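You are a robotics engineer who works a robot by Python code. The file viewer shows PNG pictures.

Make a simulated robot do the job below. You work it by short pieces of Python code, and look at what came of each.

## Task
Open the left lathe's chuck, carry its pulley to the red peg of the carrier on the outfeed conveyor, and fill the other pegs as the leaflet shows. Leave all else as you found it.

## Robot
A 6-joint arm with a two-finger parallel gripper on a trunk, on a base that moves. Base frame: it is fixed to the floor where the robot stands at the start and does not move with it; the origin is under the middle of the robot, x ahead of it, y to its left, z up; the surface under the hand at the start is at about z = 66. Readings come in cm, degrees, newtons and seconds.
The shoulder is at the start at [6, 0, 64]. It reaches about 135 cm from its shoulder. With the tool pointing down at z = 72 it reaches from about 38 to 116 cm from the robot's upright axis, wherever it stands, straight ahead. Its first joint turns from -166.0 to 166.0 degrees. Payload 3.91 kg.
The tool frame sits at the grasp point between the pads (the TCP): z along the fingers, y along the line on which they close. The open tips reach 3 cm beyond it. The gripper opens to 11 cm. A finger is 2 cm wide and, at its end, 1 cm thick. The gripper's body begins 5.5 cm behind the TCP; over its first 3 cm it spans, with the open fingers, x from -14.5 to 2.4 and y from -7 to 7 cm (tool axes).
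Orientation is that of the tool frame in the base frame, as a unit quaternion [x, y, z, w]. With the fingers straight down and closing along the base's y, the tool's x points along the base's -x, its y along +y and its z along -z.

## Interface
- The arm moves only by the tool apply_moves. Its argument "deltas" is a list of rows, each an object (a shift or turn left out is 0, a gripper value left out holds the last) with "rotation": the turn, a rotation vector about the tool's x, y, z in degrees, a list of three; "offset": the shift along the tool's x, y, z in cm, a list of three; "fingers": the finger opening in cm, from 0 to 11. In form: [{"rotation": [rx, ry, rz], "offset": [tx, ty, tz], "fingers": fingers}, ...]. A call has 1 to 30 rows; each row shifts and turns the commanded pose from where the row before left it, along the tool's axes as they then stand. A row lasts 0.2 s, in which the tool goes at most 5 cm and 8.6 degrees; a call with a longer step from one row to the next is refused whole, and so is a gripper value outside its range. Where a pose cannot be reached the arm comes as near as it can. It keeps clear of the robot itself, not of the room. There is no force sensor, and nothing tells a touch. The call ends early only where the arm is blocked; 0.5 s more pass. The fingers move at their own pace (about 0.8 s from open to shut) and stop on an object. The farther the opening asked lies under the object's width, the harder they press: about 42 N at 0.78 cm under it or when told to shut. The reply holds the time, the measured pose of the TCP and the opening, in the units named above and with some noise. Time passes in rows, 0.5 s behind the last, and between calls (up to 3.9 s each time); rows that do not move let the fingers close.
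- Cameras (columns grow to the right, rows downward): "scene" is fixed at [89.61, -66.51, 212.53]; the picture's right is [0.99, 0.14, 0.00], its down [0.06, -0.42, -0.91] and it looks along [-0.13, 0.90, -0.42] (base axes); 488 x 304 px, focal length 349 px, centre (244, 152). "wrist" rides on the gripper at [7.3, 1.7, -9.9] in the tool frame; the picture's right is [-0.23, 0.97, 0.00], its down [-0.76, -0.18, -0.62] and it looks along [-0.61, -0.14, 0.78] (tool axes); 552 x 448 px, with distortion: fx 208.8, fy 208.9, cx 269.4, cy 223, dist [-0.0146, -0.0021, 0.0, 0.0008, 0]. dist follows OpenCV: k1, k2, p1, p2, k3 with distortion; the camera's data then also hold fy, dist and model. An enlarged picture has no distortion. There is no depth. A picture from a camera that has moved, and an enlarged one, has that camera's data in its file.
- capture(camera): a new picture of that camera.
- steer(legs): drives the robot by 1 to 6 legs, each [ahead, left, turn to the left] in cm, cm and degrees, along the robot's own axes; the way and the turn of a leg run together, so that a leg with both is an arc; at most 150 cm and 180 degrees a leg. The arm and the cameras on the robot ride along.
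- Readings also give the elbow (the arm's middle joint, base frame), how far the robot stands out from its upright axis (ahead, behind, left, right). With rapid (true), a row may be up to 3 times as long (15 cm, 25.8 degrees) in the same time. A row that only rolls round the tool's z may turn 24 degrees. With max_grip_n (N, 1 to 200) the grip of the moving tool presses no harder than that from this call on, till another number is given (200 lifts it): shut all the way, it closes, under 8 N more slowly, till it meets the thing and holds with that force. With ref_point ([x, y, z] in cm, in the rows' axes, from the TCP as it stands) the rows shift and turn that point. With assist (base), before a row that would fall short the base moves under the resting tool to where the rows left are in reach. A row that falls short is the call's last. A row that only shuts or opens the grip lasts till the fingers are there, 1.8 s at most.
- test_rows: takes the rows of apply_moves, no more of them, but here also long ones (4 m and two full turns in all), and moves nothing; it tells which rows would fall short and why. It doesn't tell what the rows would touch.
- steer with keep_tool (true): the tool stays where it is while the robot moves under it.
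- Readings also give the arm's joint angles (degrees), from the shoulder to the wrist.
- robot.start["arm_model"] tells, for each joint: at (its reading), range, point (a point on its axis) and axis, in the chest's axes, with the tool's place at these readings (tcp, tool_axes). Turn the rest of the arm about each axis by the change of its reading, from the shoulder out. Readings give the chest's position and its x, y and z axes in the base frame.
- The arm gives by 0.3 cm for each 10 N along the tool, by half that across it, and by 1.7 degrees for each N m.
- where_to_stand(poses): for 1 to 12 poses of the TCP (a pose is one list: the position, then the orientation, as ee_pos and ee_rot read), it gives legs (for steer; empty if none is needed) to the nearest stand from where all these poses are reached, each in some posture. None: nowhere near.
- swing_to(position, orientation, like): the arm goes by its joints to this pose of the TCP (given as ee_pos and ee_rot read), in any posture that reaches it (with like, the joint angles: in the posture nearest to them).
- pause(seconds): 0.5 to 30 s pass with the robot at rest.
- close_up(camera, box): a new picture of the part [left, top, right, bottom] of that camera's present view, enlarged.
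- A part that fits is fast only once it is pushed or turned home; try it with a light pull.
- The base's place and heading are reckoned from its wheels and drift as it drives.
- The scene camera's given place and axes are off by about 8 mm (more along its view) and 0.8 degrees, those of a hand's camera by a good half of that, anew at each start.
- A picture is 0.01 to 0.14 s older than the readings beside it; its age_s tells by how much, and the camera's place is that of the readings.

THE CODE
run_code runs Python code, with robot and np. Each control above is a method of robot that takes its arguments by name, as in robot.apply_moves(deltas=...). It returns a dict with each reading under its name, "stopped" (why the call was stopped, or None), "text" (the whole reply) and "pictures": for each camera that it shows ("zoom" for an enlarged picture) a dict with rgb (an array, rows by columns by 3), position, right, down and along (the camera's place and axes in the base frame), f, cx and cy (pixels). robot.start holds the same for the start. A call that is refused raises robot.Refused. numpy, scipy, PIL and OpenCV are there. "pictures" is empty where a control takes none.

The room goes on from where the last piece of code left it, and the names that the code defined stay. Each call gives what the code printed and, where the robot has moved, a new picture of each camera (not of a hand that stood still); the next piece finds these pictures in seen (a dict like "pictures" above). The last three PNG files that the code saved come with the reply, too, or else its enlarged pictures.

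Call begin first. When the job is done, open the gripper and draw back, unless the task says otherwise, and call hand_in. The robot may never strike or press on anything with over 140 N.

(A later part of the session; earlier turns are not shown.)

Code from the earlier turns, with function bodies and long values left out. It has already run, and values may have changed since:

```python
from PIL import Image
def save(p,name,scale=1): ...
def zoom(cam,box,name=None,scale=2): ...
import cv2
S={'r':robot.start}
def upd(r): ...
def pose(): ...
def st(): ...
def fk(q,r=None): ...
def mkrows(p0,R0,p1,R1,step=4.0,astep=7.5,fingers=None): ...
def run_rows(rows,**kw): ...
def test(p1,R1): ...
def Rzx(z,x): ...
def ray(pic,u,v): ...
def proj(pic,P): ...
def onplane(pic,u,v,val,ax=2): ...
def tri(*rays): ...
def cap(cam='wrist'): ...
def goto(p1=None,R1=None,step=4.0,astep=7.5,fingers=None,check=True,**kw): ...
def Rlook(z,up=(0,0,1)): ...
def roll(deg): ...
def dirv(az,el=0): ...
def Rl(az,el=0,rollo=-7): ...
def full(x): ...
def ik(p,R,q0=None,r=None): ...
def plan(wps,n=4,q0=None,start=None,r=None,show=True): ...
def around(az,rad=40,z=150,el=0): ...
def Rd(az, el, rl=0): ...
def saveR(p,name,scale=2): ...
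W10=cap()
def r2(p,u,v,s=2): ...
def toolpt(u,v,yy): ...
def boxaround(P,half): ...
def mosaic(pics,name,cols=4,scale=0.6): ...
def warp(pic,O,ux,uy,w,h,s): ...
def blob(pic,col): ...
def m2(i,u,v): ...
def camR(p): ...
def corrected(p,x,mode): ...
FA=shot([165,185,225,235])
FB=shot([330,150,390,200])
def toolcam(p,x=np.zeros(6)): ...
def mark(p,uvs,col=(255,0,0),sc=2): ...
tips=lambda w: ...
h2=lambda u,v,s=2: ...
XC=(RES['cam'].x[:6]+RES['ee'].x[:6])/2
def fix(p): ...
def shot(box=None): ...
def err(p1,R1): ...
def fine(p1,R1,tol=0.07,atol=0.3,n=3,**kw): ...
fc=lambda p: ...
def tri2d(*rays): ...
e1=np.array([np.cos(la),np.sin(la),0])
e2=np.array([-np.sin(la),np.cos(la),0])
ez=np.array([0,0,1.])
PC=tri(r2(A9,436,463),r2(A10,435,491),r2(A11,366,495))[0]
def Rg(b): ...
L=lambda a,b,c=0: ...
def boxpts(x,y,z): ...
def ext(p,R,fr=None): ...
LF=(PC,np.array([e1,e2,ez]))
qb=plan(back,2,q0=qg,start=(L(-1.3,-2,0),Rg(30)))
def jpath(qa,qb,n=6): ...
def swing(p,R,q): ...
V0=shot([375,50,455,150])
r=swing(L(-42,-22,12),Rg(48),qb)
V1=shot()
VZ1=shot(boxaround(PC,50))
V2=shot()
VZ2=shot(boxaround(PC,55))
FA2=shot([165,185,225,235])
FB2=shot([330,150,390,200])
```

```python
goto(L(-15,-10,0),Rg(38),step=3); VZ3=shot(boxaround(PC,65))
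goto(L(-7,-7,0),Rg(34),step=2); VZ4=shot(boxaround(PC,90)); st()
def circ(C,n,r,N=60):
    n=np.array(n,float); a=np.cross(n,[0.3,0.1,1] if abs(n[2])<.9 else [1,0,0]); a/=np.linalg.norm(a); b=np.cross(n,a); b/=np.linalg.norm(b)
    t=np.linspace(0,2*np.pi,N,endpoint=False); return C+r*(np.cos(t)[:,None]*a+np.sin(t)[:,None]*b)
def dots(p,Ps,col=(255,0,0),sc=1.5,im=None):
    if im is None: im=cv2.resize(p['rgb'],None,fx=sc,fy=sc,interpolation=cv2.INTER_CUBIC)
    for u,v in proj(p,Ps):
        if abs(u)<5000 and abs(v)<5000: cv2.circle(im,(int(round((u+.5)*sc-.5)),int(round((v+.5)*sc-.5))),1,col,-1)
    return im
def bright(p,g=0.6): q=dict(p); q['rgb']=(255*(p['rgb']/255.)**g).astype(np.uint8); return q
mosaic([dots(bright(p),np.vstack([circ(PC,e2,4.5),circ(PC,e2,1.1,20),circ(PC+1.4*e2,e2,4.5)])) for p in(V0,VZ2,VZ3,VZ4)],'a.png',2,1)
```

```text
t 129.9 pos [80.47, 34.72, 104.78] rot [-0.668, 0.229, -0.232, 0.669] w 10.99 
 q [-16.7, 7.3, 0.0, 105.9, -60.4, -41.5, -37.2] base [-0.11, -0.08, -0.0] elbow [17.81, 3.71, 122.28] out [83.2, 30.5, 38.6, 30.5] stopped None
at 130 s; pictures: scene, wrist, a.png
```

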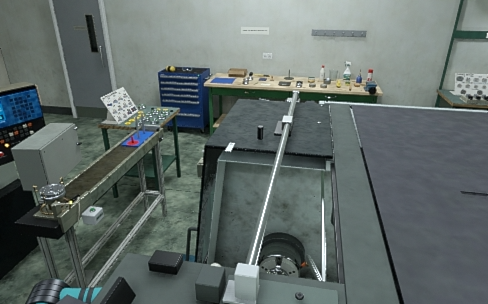

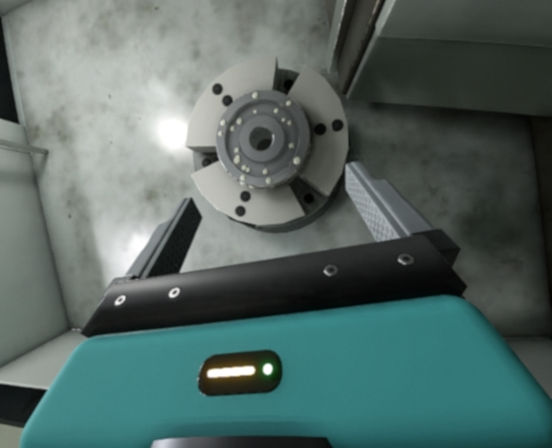

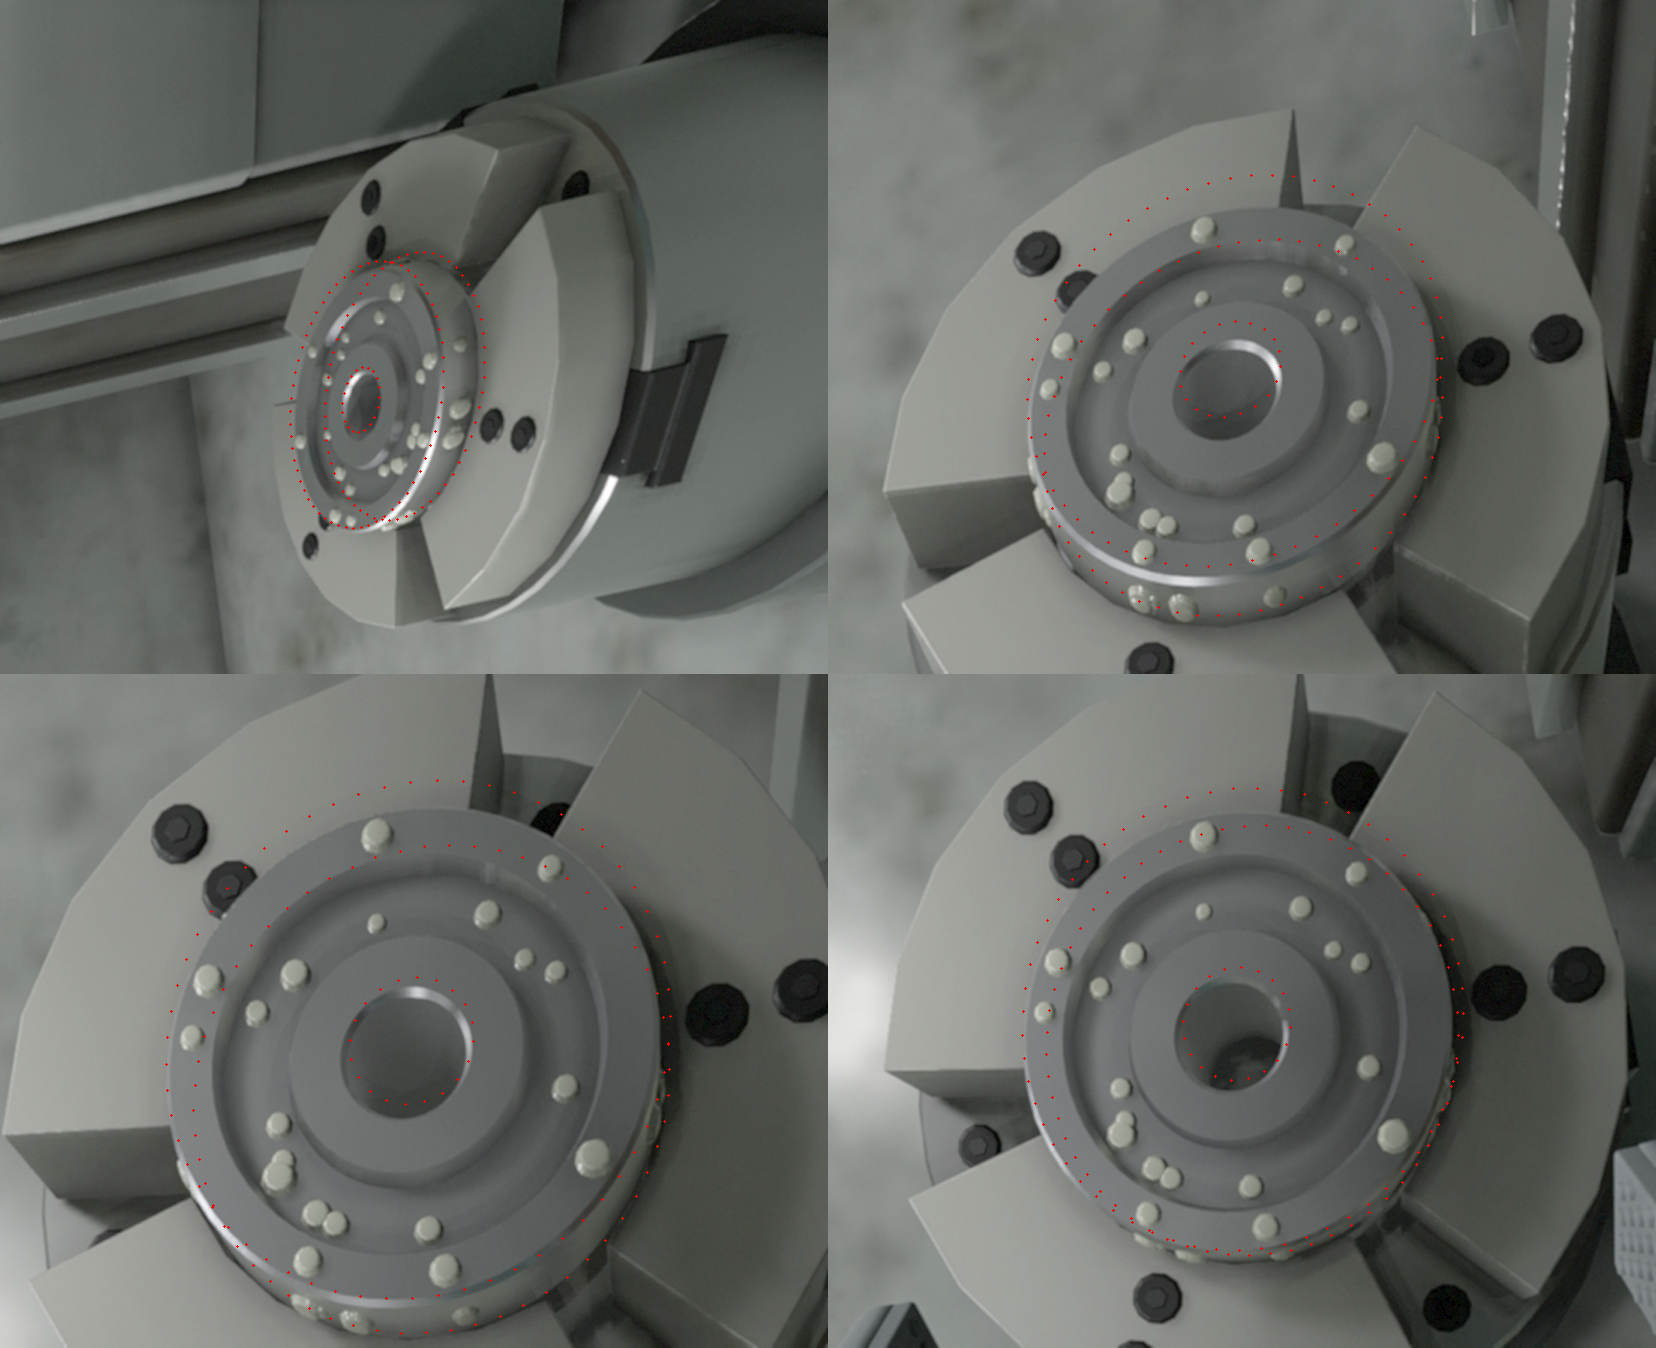

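```python
VV=[V0,VZ2,VZ3,VZ4]
def mr(i,u,v): return r2(VV[i],u-828*(i%2),v-674*(i//2),1.5)
B=tri(mr(0,361,406),mr(1,1227,389),mr(2,407,1052),mr(3,1232,1035)); print('bore',B,(B[0]-PC)@LF[1].T)
B2=tri(mr(1,1227,389),mr(2,407,1052),mr(3,1232,1035)); print('bore',B2,(B2[0]-PC)@LF[1].T)
J=[tri(mr(1,1293,109),mr(2,489,672),mr(3,1299,672)),tri(mr(1,1416,126),mr(2,640,690),mr(3,1436,691),mr(0,285,330)),tri(mr(1,884,491),mr(2,4,1135),mr(3,885,1071),mr(0,396,625)),tri(mr(1,903,603),mr(2,31,1279),mr(3,909,1198),mr(0,445,608)),tri(mr(1,1528,621),mr(3,1534,1297),mr(0,498,152))]
for j in J: print(j,(j[0]-B[0])@LF[1].T)
for nm,a in [('d1',[(0,300,441),(1,1204,230),(2,376,834),(3,1203,835)]),('d2',[(0,398,292),(1,1381,457),(2,593,1157),(3,1393,1136)]),('d3',[(1,1063,346),(2,208,980),(3,1057,961)]),('d4',[(1,1258,550),(2,444,1270),(3,1266,1227),(0,430,361)])]:
    j=tri(*[mr(*t) for t in a]); print(nm,j,(j[0]-B[0])@LF[1].T)
```

```text
bore (array([ 88.04,  41.17, 105.09]), [0.16, 0.16, 0.05, 0.03]) [-0.18  0.05  0.15]
bore (array([ 88.18,  41.43, 105.07]), [0.05, 0.08, 0.04]) [-0.06  0.31  0.14]
(array([ 95.22,  41.7 , 102.41]), [0.04, 0.02, 0.04]) [ 7.12  1.09 -2.68]
(array([94.26, 41.96, 99.85]), [0.17, 0.05, 0.05, 0.21]) [ 6.14  1.27 -5.24]
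(array([ 89.61,  42.4 , 113.2 ]), [0.14, 0.04, 0.05, 0.14]) [1.46 1.34 8.11]
(array([ 86.72,  42.6 , 113.22]), [0.17, 0.08, 0.02, 0.19]) [-1.43  1.31  8.13]
(array([81.77, 42.7 , 99.88]), [0.17, 0.05, 0.13]) [-6.38  1.03 -5.21]
d1 (array([ 91.96,  40.89, 104.93]), [0.18, 0.18, 0.04, 0.02]) [ 3.93  0.03 -0.16]
d2 (array([ 85.37,  41.33, 102.25]), [0.13, 0.16, 0.05, 0.01]) [-2.68 -0.06 -2.84]
d3 (array([ 90.51,  41.33, 108.41]), [0.05, 0.08, 0.03]) [2.44 0.34 3.32]
d4 (array([ 84.12,  41.42, 105.12]), [0.16, 0.03, 0.03, 0.15]) [-3.93 -0.07  0.03]
at 130 s; pictures: none, as the robot has not moved
```

```python
PC=B2[0].copy(); LF=(PC,np.array([e1,e2,ez]))
BETA=33; cb,sb=np.cos(np.radians(BETA)),np.sin(np.radians(BETA))
# leading pad corner (tool x=-1,z=3) at e1=-0.3, e2=depth
def gpos(depth,e1a=-0.3,dz=0): return L(e1a-(3*sb-cb),depth-(3*cb+sb),dz)
fine(gpos(-1.5,-1.5),Rg(BETA),step=1.5); VZ5=shot(boxaround(PC,110)); st()
mosaic([dots(bright(p),np.vstack([circ(PC+.1*e2,e2,4.5),circ(PC,e2,1.15,20),circ(PC+1.2*e2,e2,8.25)])) for p in(VZ2,VZ3,VZ4,VZ5)],'a.png',2,1)
```

```text
err [-0.16  0.06  0.  ] [-0.1  -0.05  0.04] w 10.99
t 133.4 pos [85.7, 37.0, 105.07] rot [-0.669, 0.228, -0.227, 0.67] w 10.99 
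 q [-17.3, 12.3, 0.0, 98.9, -62.5, -40.4, -34.3] base [-0.11, -0.08, -0.0] elbow [22.38, 4.81, 120.95] out [88.2, 30.5, 40.9, 30.5] stopped None
at 133 s; pictures: scene, wrist, a.png
```

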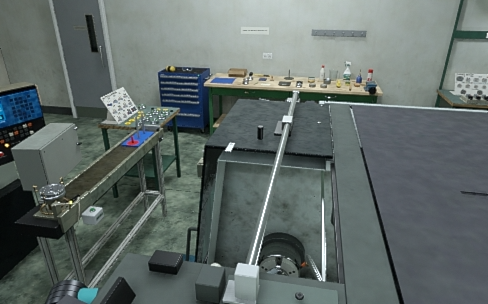

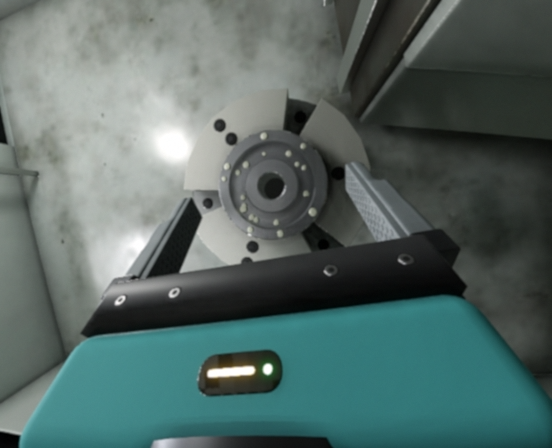

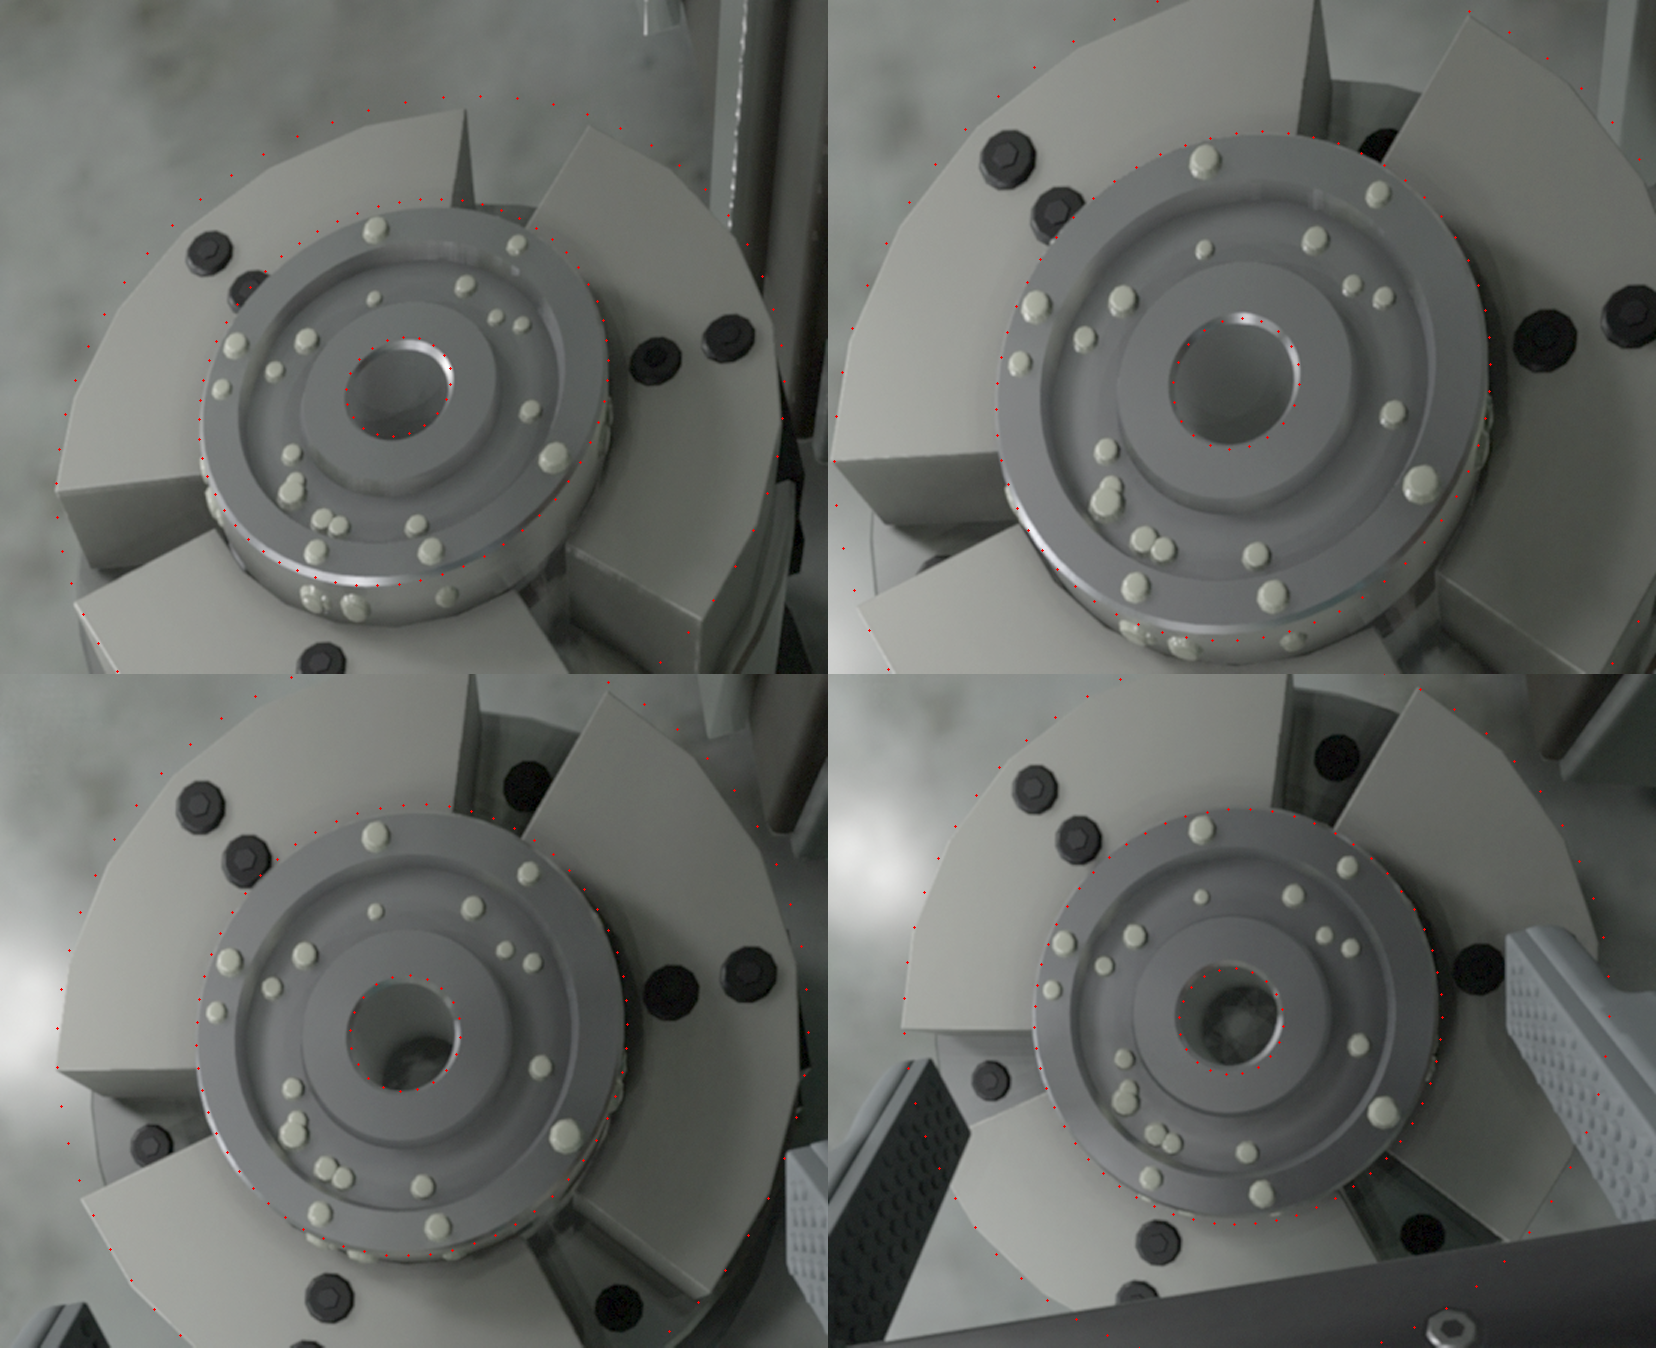

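```python
fine(gpos(1.1,-0.3),Rg(BETA),step=0.7,tol=0.1,n=2); st()
G1=shot([150,130,400,290]); Image.fromarray(dots(bright(G1),np.vstack([circ(PC+.1*e2,e2,4.5),circ(PC,e2,1.15,20)]),sc=2)).save('a.png')
zoom('scene',[250,240,310,285],'b.png',2)
```

```text
err [0.05 0.05 0.05] [ 0.38 -0.13 -0.04] w 11.0
t 136.0 pos [86.89, 39.51, 105.02] rot [0.672, -0.227, 0.227, -0.667] w 11.0 
 q [-18.9, 14.2, 0.0, 96.3, -62.5, -38.6, -34.0] base [-0.11, -0.09, -0.0] elbow [24.04, 6.15, 120.06] out [89.6, 30.5, 43.3, 30.5] stopped None
at 136 s; pictures: scene, wrist, a.png, b.png
```

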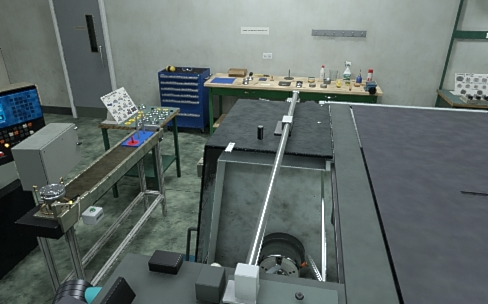

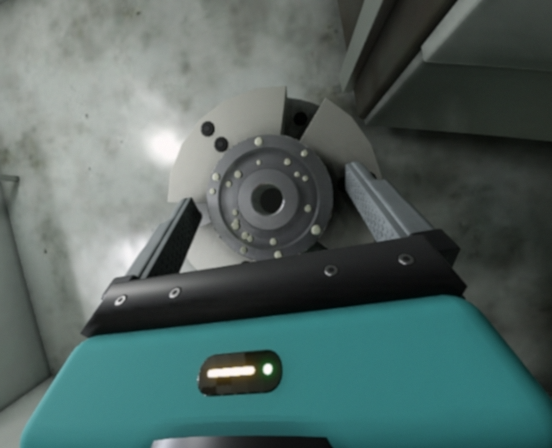

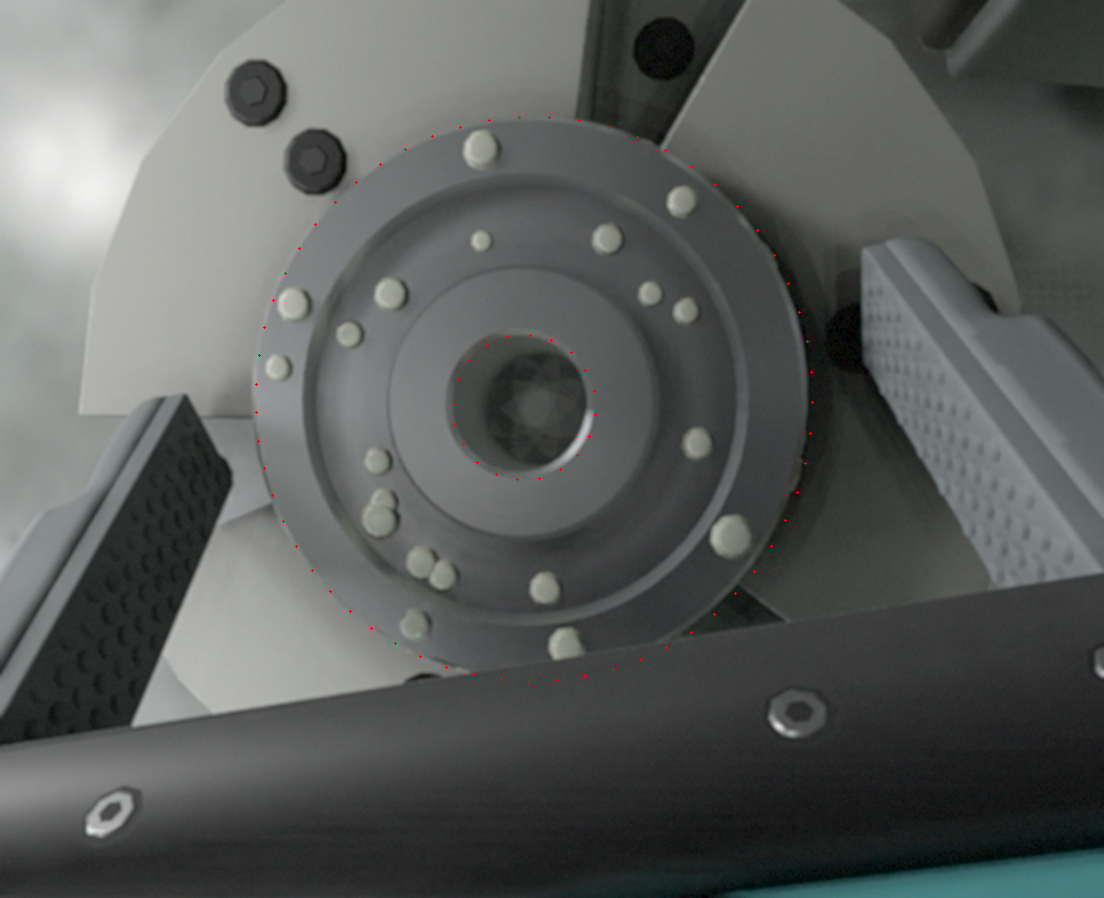

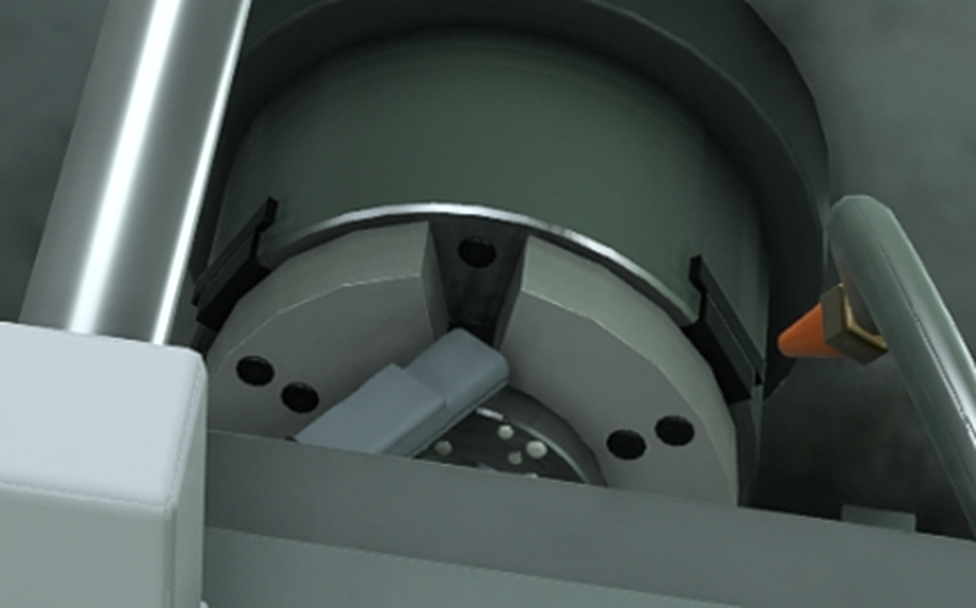

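```python
def shift(d,n=1,fingers=None,**kw):
    R=pose()[1]; row={'offset':(R.inv().apply(np.array(d,float))/n).tolist()}
    if fingers is not None: row['fingers']=fingers
    return run_rows([row]*n,**kw)
shift(e2*0.15); print((pose()[0]-gpos(1.1))@LF[1].T)
upd(robot.apply_moves(deltas=[{'fingers':0}],max_grip_n=60)); upd(robot.pause(seconds=0.5)); st()
pA=pose()[0]; G2=shot([150,130,400,290]); s1=zoom('scene',[255,250,305,285])
shift(-e2*0.4,2); pB=pose()[0]; print('moved',(pB-pA)@LF[1].T,S['r']['width'])
G3=shot([150,130,400,290]); s2=zoom('scene',[255,250,305,285])
mosaic([bright(G2),bright(G3)],'a.png',2,1.4); mosaic([s1,s2],'b.png',2,1.6)
```

```text
[ 0.04  0.05 -0.17]
t 138.0 pos [86.99, 39.58, 104.91] rot [0.67, -0.228, 0.232, -0.668] w 8.97 
 q [-18.9, 14.3, 0.0, 96.4, -61.5, -38.6, -35.2] base [-0.11, -0.08, -0.0] elbow [24.07, 6.2, 120.15] out [89.7, 30.5, 43.4, 30.5] stopped None
moved [ 0.   -0.02  0.  ] 8.97
at 139 s; pictures: scene, wrist, a.png, b.png
```

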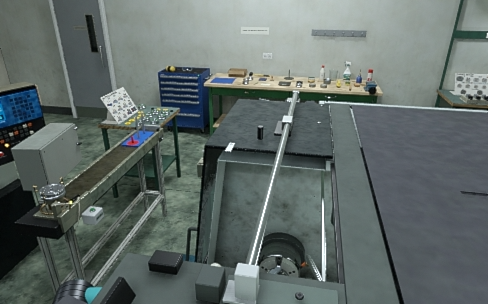

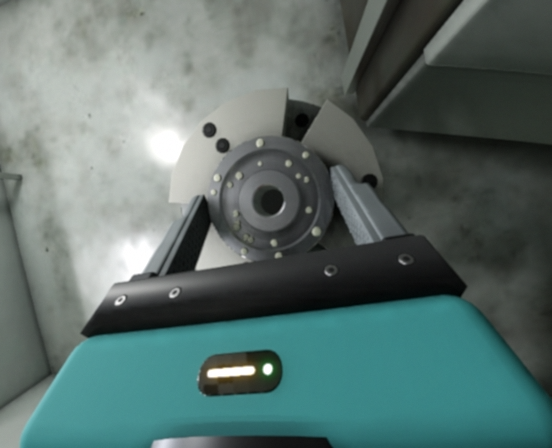

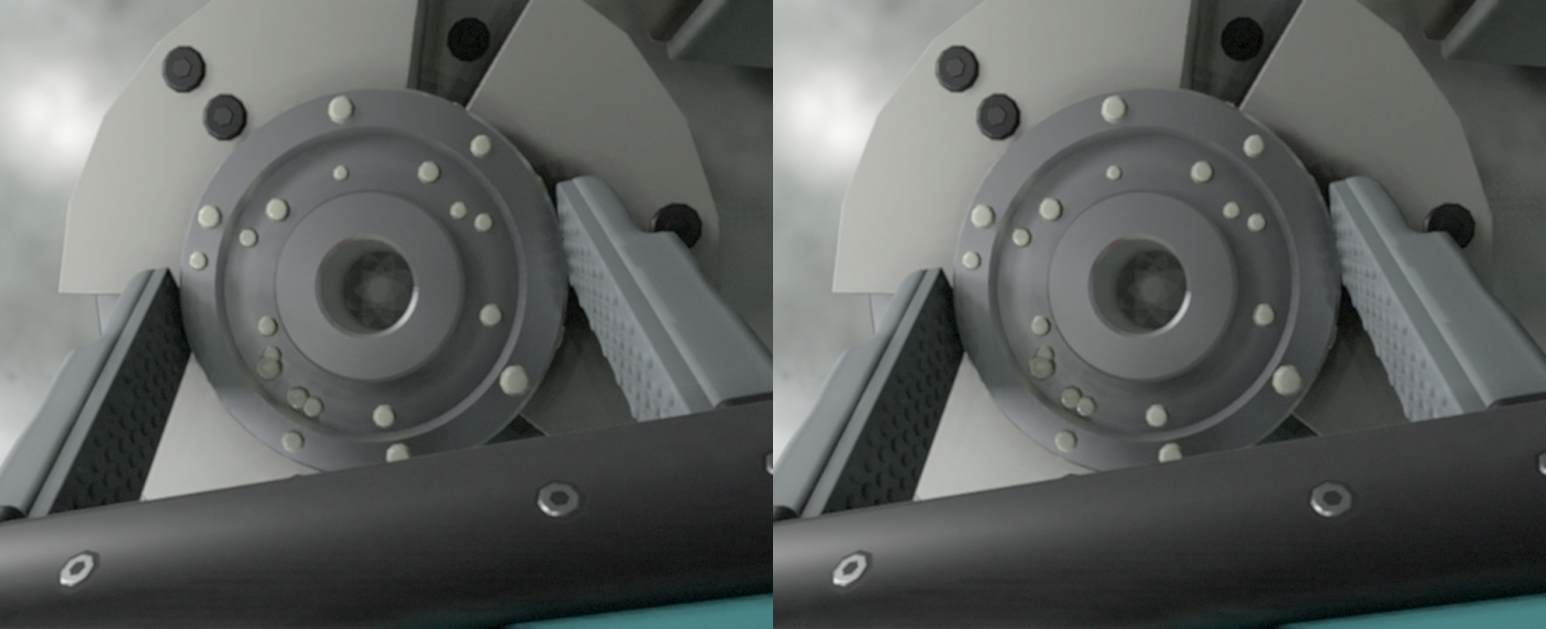

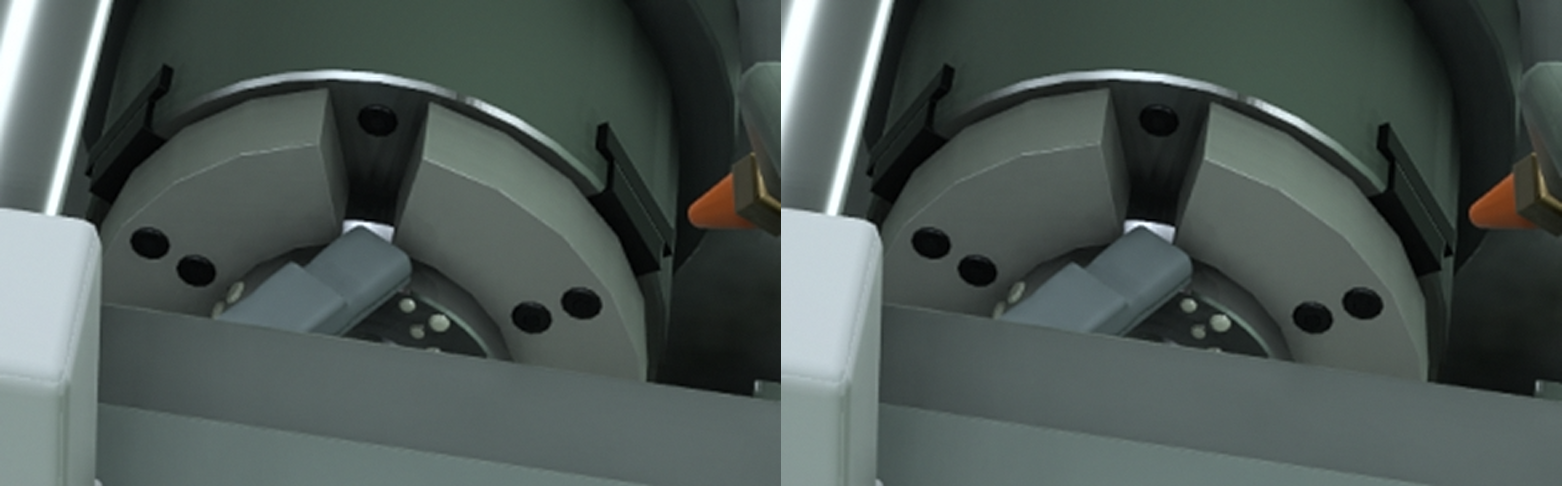

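```python
r=shift(-e2*0.3,2); print(r['text']); pB=pose()[0]; print('moved',(pB-pA)@LF[1].T,S['r']['width'])
G3=shot([150,130,400,290]); s2=zoom('scene',[255,250,305,285])
mosaic([bright(G2),bright(G3)],'a.png',2,1.4); mosaic([s1,s2],'b.png',2,1.6)
```

```text
t: 139.3
ee_pos: [87.03, 39.43, 105.04]
ee_rot: [-0.668, 0.226, -0.229, 0.671]
width: 8.97
joint angles: [-18.7, 14.2, 0.0, 96.5, -61.3, -39.2, -35.3]
elbow: [24.0, 5.94, 120.27]
joints allow a turn about the tool's z of: [200.0, -130.0]
robot x, y, heading: [-0.11, -0.07, -0.0]
stands out: [89.7, 30.5, 43.2, 30.5]
chest position: [6.33, 0.01, 63.82]
chest axes: [[1.0, 0.0005, -0.0041], [-0.0005, 1.0, -0.0012], [0.0041, 0.0012, 1.0]]
moved [ 0.05 -0.15  0.13] 8.97
at 139 s; pictures: scene, wrist, a.png, b.png
```

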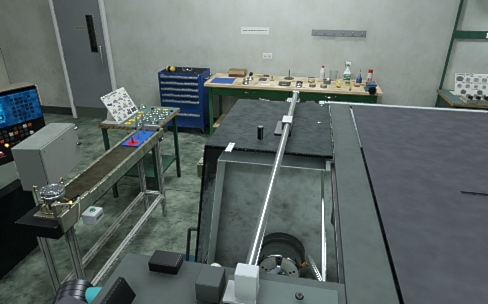

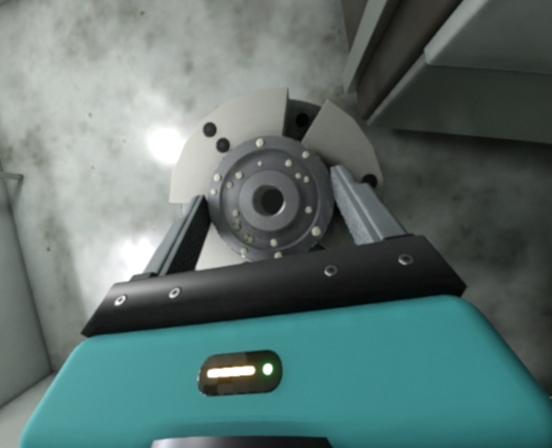

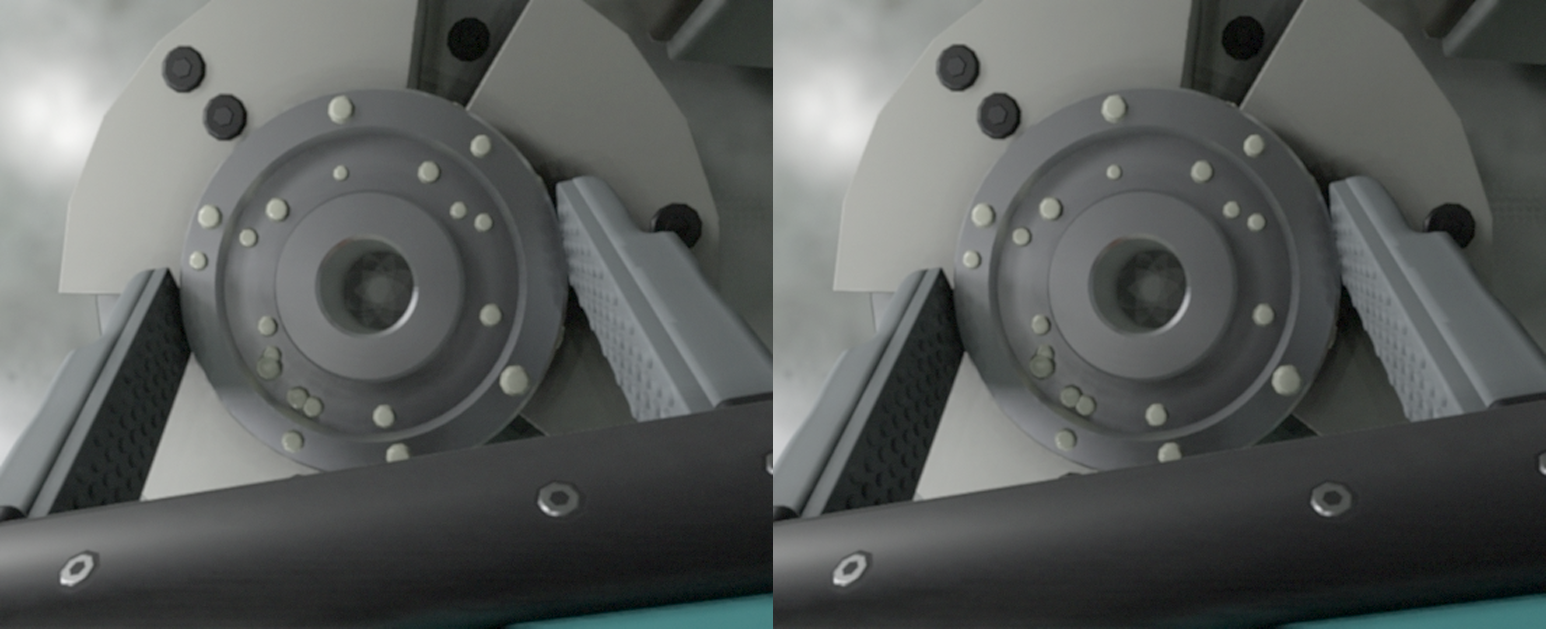

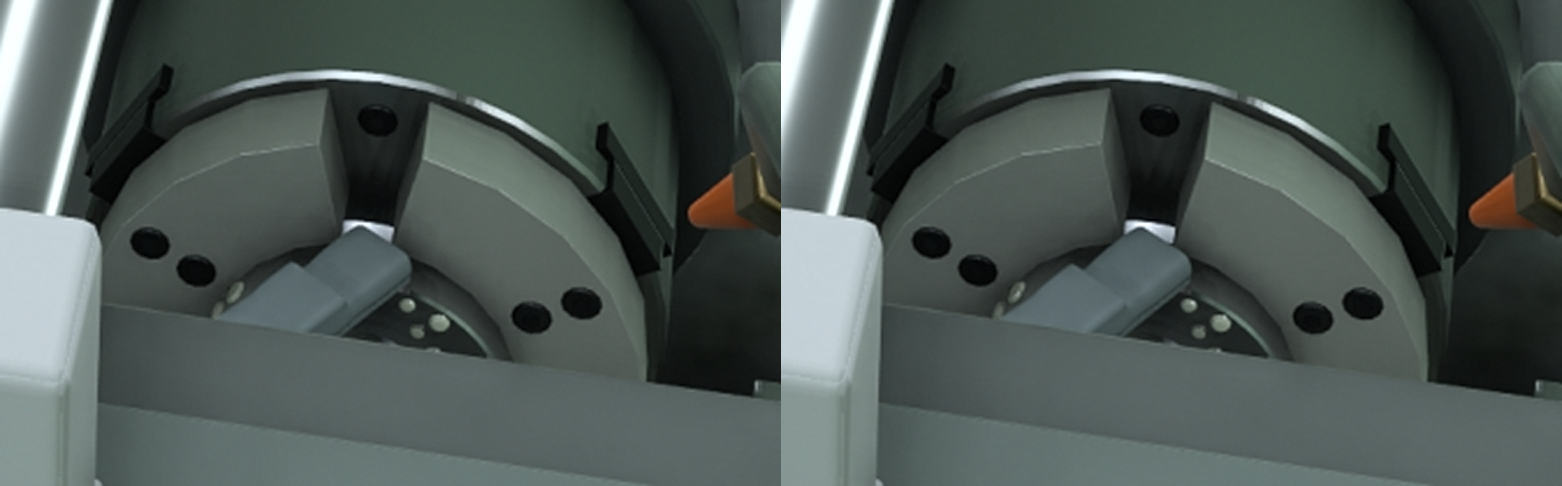

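```python
r=upd(robot.apply_moves(deltas=[{'fingers':10.0}])); print(r['text']); print('moved',(pose()[0]-pA)@LF[1].T)
G4=shot([150,130,400,290]); s3=zoom('scene',[255,250,305,285])
mosaic([bright(G2),bright(G4)],'a.png',2,1.4); mosaic([s1,s3],'b.png',2,1.6)
```

```text
t: 139.8
ee_pos: [86.81, 39.38, 104.95]
ee_rot: [-0.669, 0.226, -0.23, 0.67]
width: 10.03
joint angles: [-18.7, 14.1, 0.0, 96.6, -61.5, -39.2, -35.1]
elbow: [24.05, 6.08, 120.46]
joints allow a turn about the tool's z of: [200.0, -130.0]
robot x, y, heading: [-0.11, -0.08, -0.0]
stands out: [89.6, 30.5, 43.1, 30.5]
chest position: [6.33, -0.01, 63.82]
chest axes: [[1.0, 0.0, -0.004], [0.0, 1.0, -0.0011], [0.004, 0.0011, 1.0]]
moved [-0.16 -0.21  0.04]
at 140 s; pictures: scene, wrist, a.png, b.png
```

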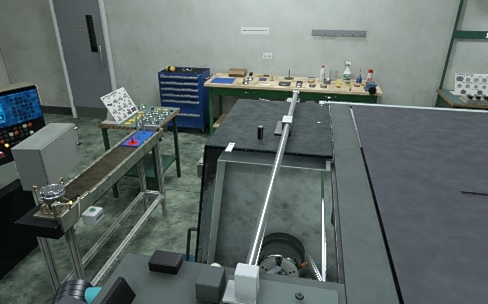

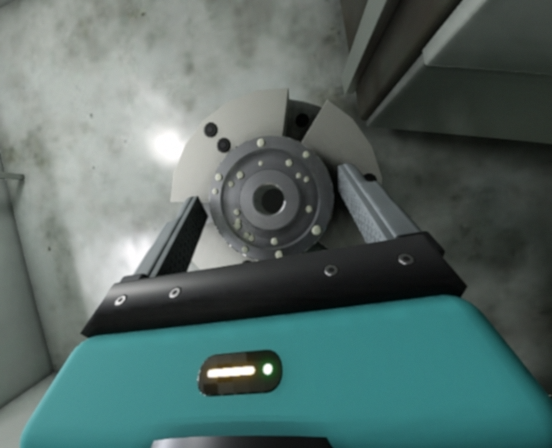

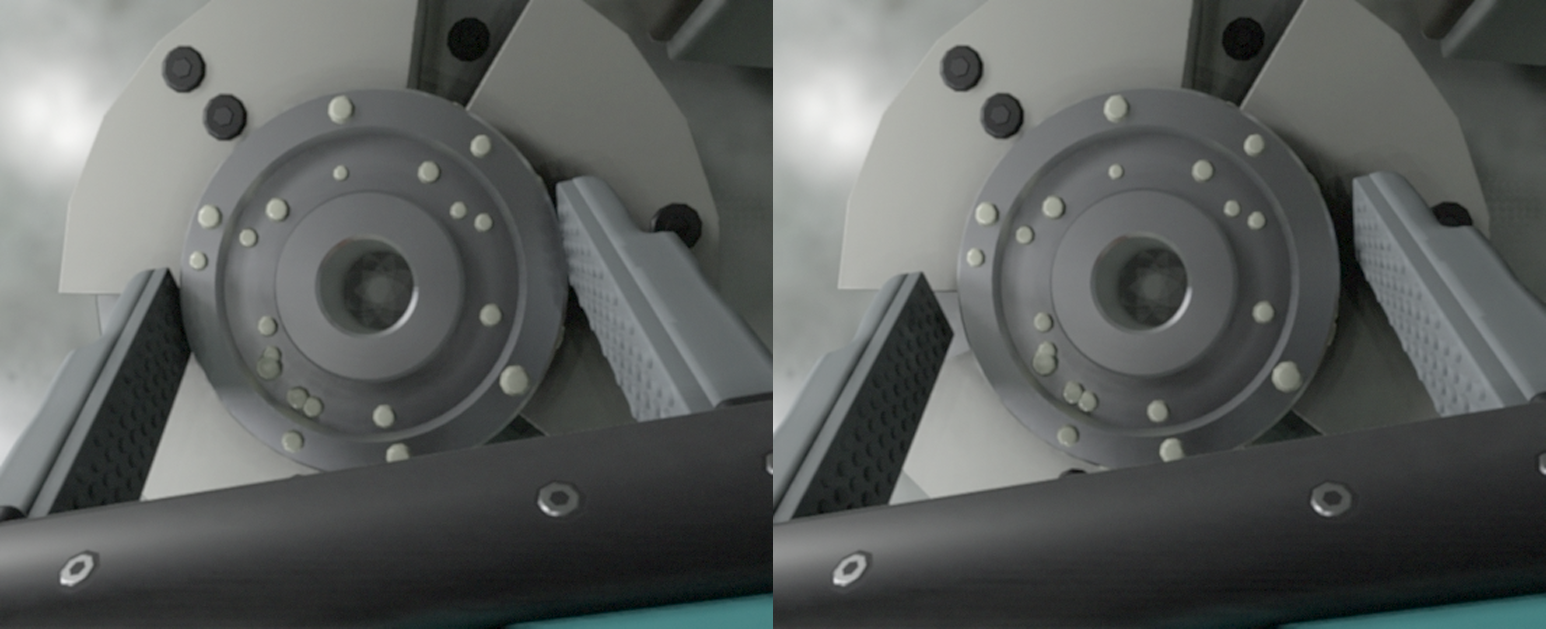

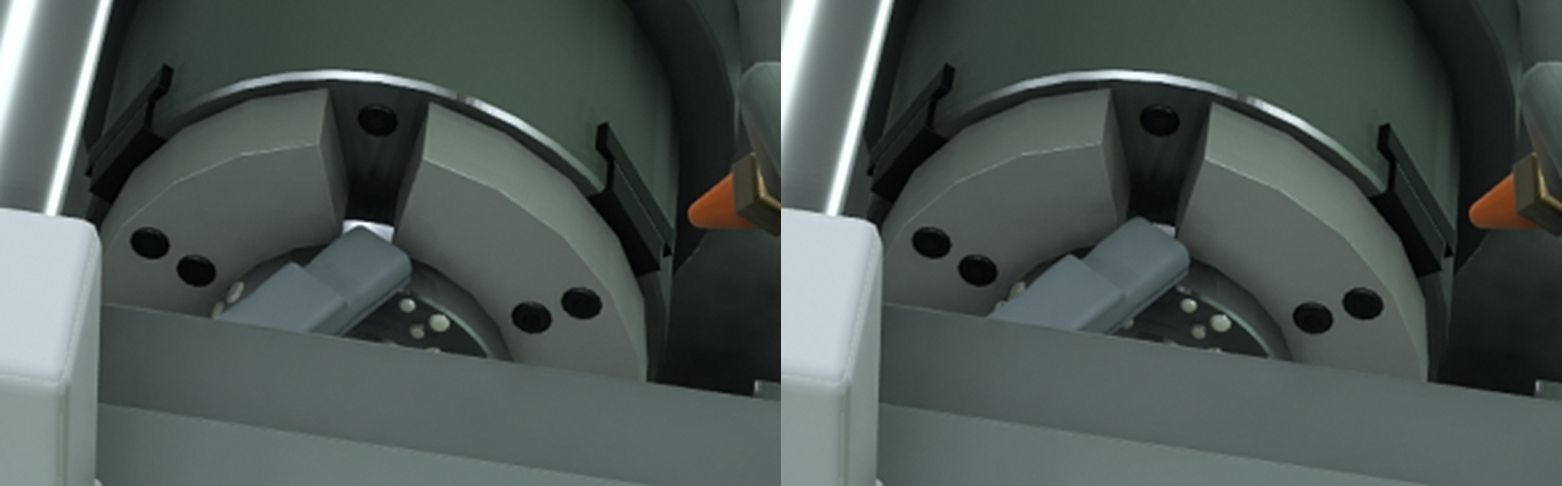

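```python
shift(e2*0.25+e1*0.1,1); print((pose()[0]-gpos(1.1))@LF[1].T)
upd(robot.apply_moves(deltas=[{'fingers':0}],max_grip_n=42)); st()
pA=pose()[0]; G2=shot([150,130,400,290])
shift(-e2*0.9,5); pB=pose()[0]; print('moved',(pB-pA)@LF[1].T,S['r']['width'])
G3=shot([150,130,400,290]); s2=zoom('scene',[255,250,305,285])
mosaic([bright(G2),bright(G3)],'a.png',2,1.4); mosaic([s1,s2],'b.png',2,1.6)
```

```text
[ 0.13  0.01 -0.03]
t 141.6 pos [87.06, 39.55, 105.04] rot [-0.668, 0.228, -0.228, 0.671] w 9.0 
 q [-18.8, 14.2, 0.0, 96.4, -61.6, -38.8, -34.7] base [-0.11, -0.08, -0.0] elbow [23.77, 6.16, 120.14] out [89.7, 30.5, 43.3, 30.5] stopped None
moved [-0.05 -0.08 -0.05] 9.0
at 143 s; pictures: scene, wrist, a.png, b.png
```

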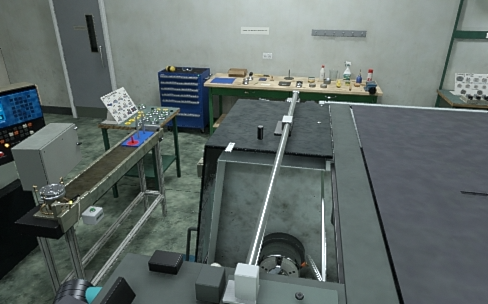

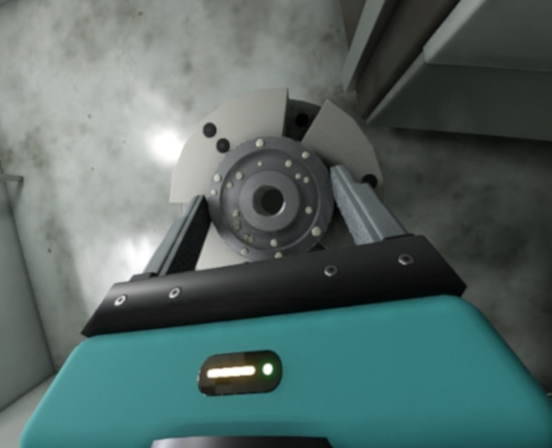

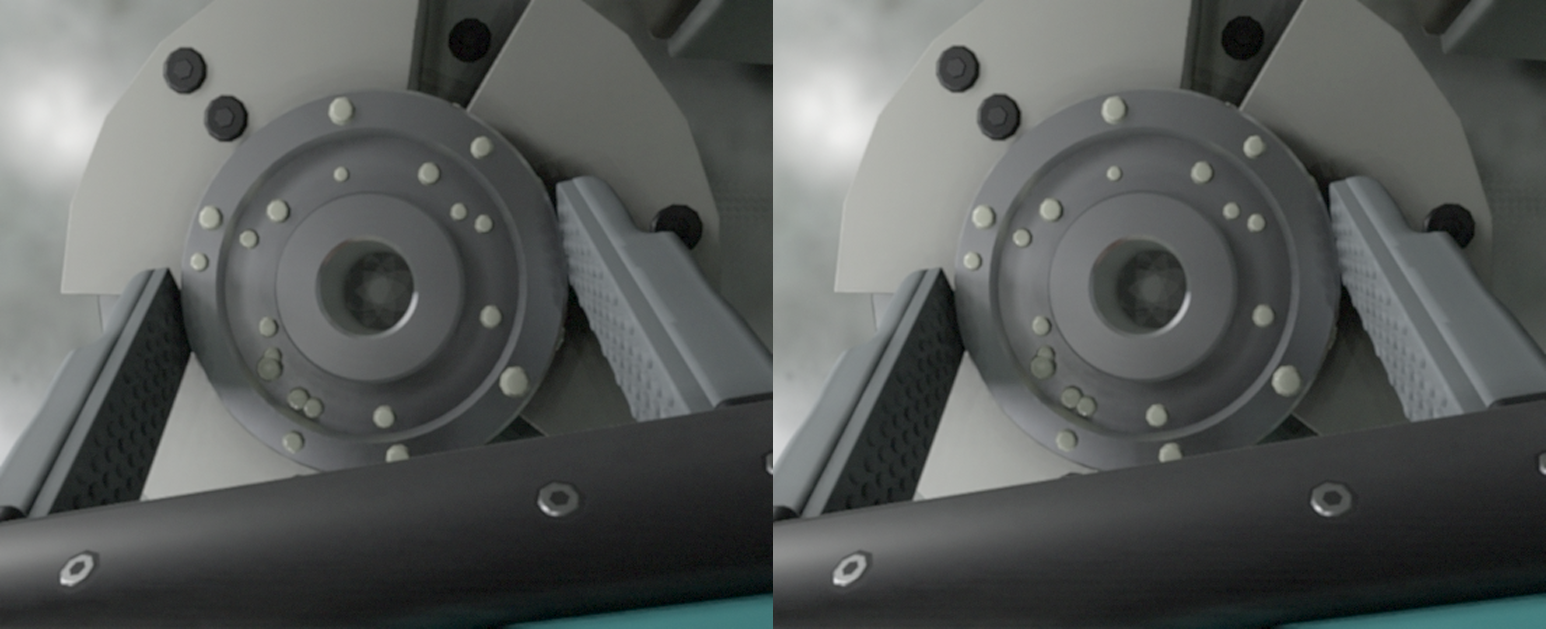

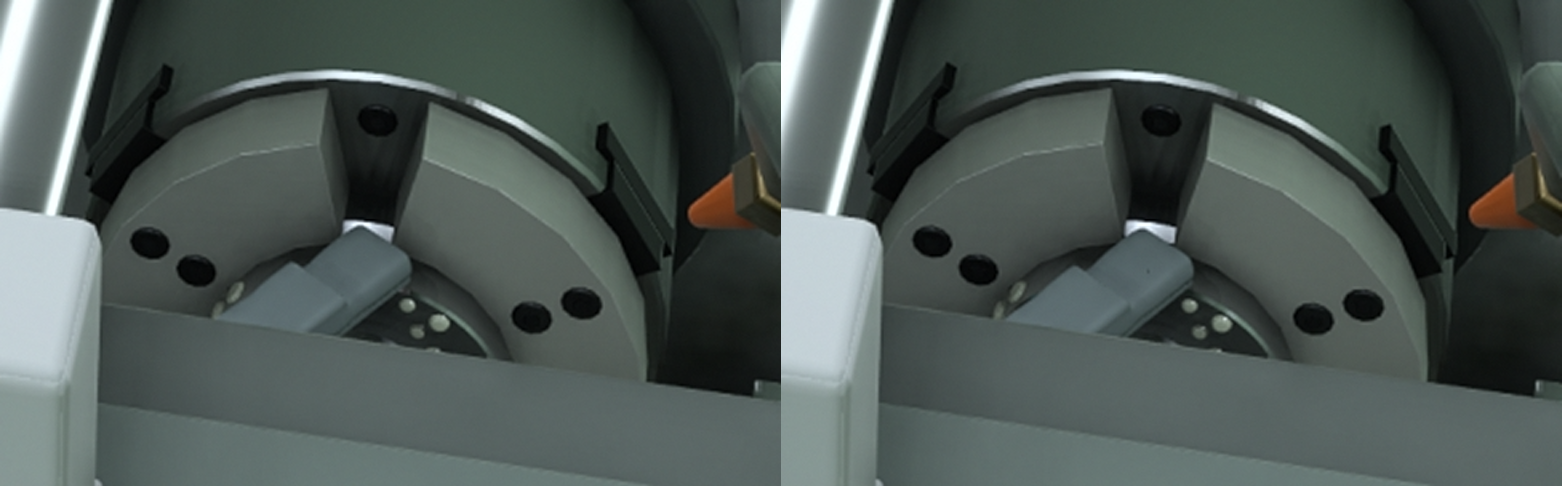

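```python
print(S['r']['text'])
r=upd(robot.apply_moves(deltas=[{'fingers':10.0}])); print(r['text']); print('moved',(pose()[0]-pA)@LF[1].T)
G4=shot([150,130,400,290]); s3=zoom('scene',[255,250,305,285])
mosaic([bright(G2),bright(G4)],'a.png',2,1.4); mosaic([s1,s3],'b.png',2,1.6)
```

```text
t: 142.8
ee_pos: [87.0, 39.47, 104.99]
ee_rot: [-0.67, 0.227, -0.224, 0.671]
width: 9.0
joint angles: [-18.4, 14.2, 0.0, 96.4, -62.2, -39.6, -34.0]
elbow: [24.18, 6.24, 120.43]
joints allow a turn about the tool's z of: [200.0, -130.0]
robot x, y, heading: [-0.11, -0.06, 0.1]
stands out: [89.7, 30.5, 43.0, 30.5]
chest position: [6.3, 0.19, 63.89]
chest axes: [[1.0, 0.0011, -0.0042], [-0.0011, 1.0, -0.0027], [0.0042, 0.0027, 1.0]]
t: 143.7
ee_pos: [87.13, 38.49, 105.09]
ee_rot: [-0.667, 0.227, -0.231, 0.67]
width: 10.01
joint angles: [-18.1, 14.0, 0.0, 96.7, -61.8, -39.7, -34.8]
elbow: [23.97, 5.59, 120.58]
joints allow a turn about the tool's z of: [200.0, -130.0]
robot x, y, heading: [-0.11, -0.1, -0.0]
stands out: [89.7, 30.5, 42.4, 30.5]
chest position: [6.25, -0.03, 64.03]
chest axes: [[1.0, -0.0005, -0.0041], [0.0005, 1.0, -0.0011], [0.0041, 0.0011, 1.0]]
moved [ 0.15 -1.05  0.05]
at 144 s; pictures: scene, wrist, a.png, b.png
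```

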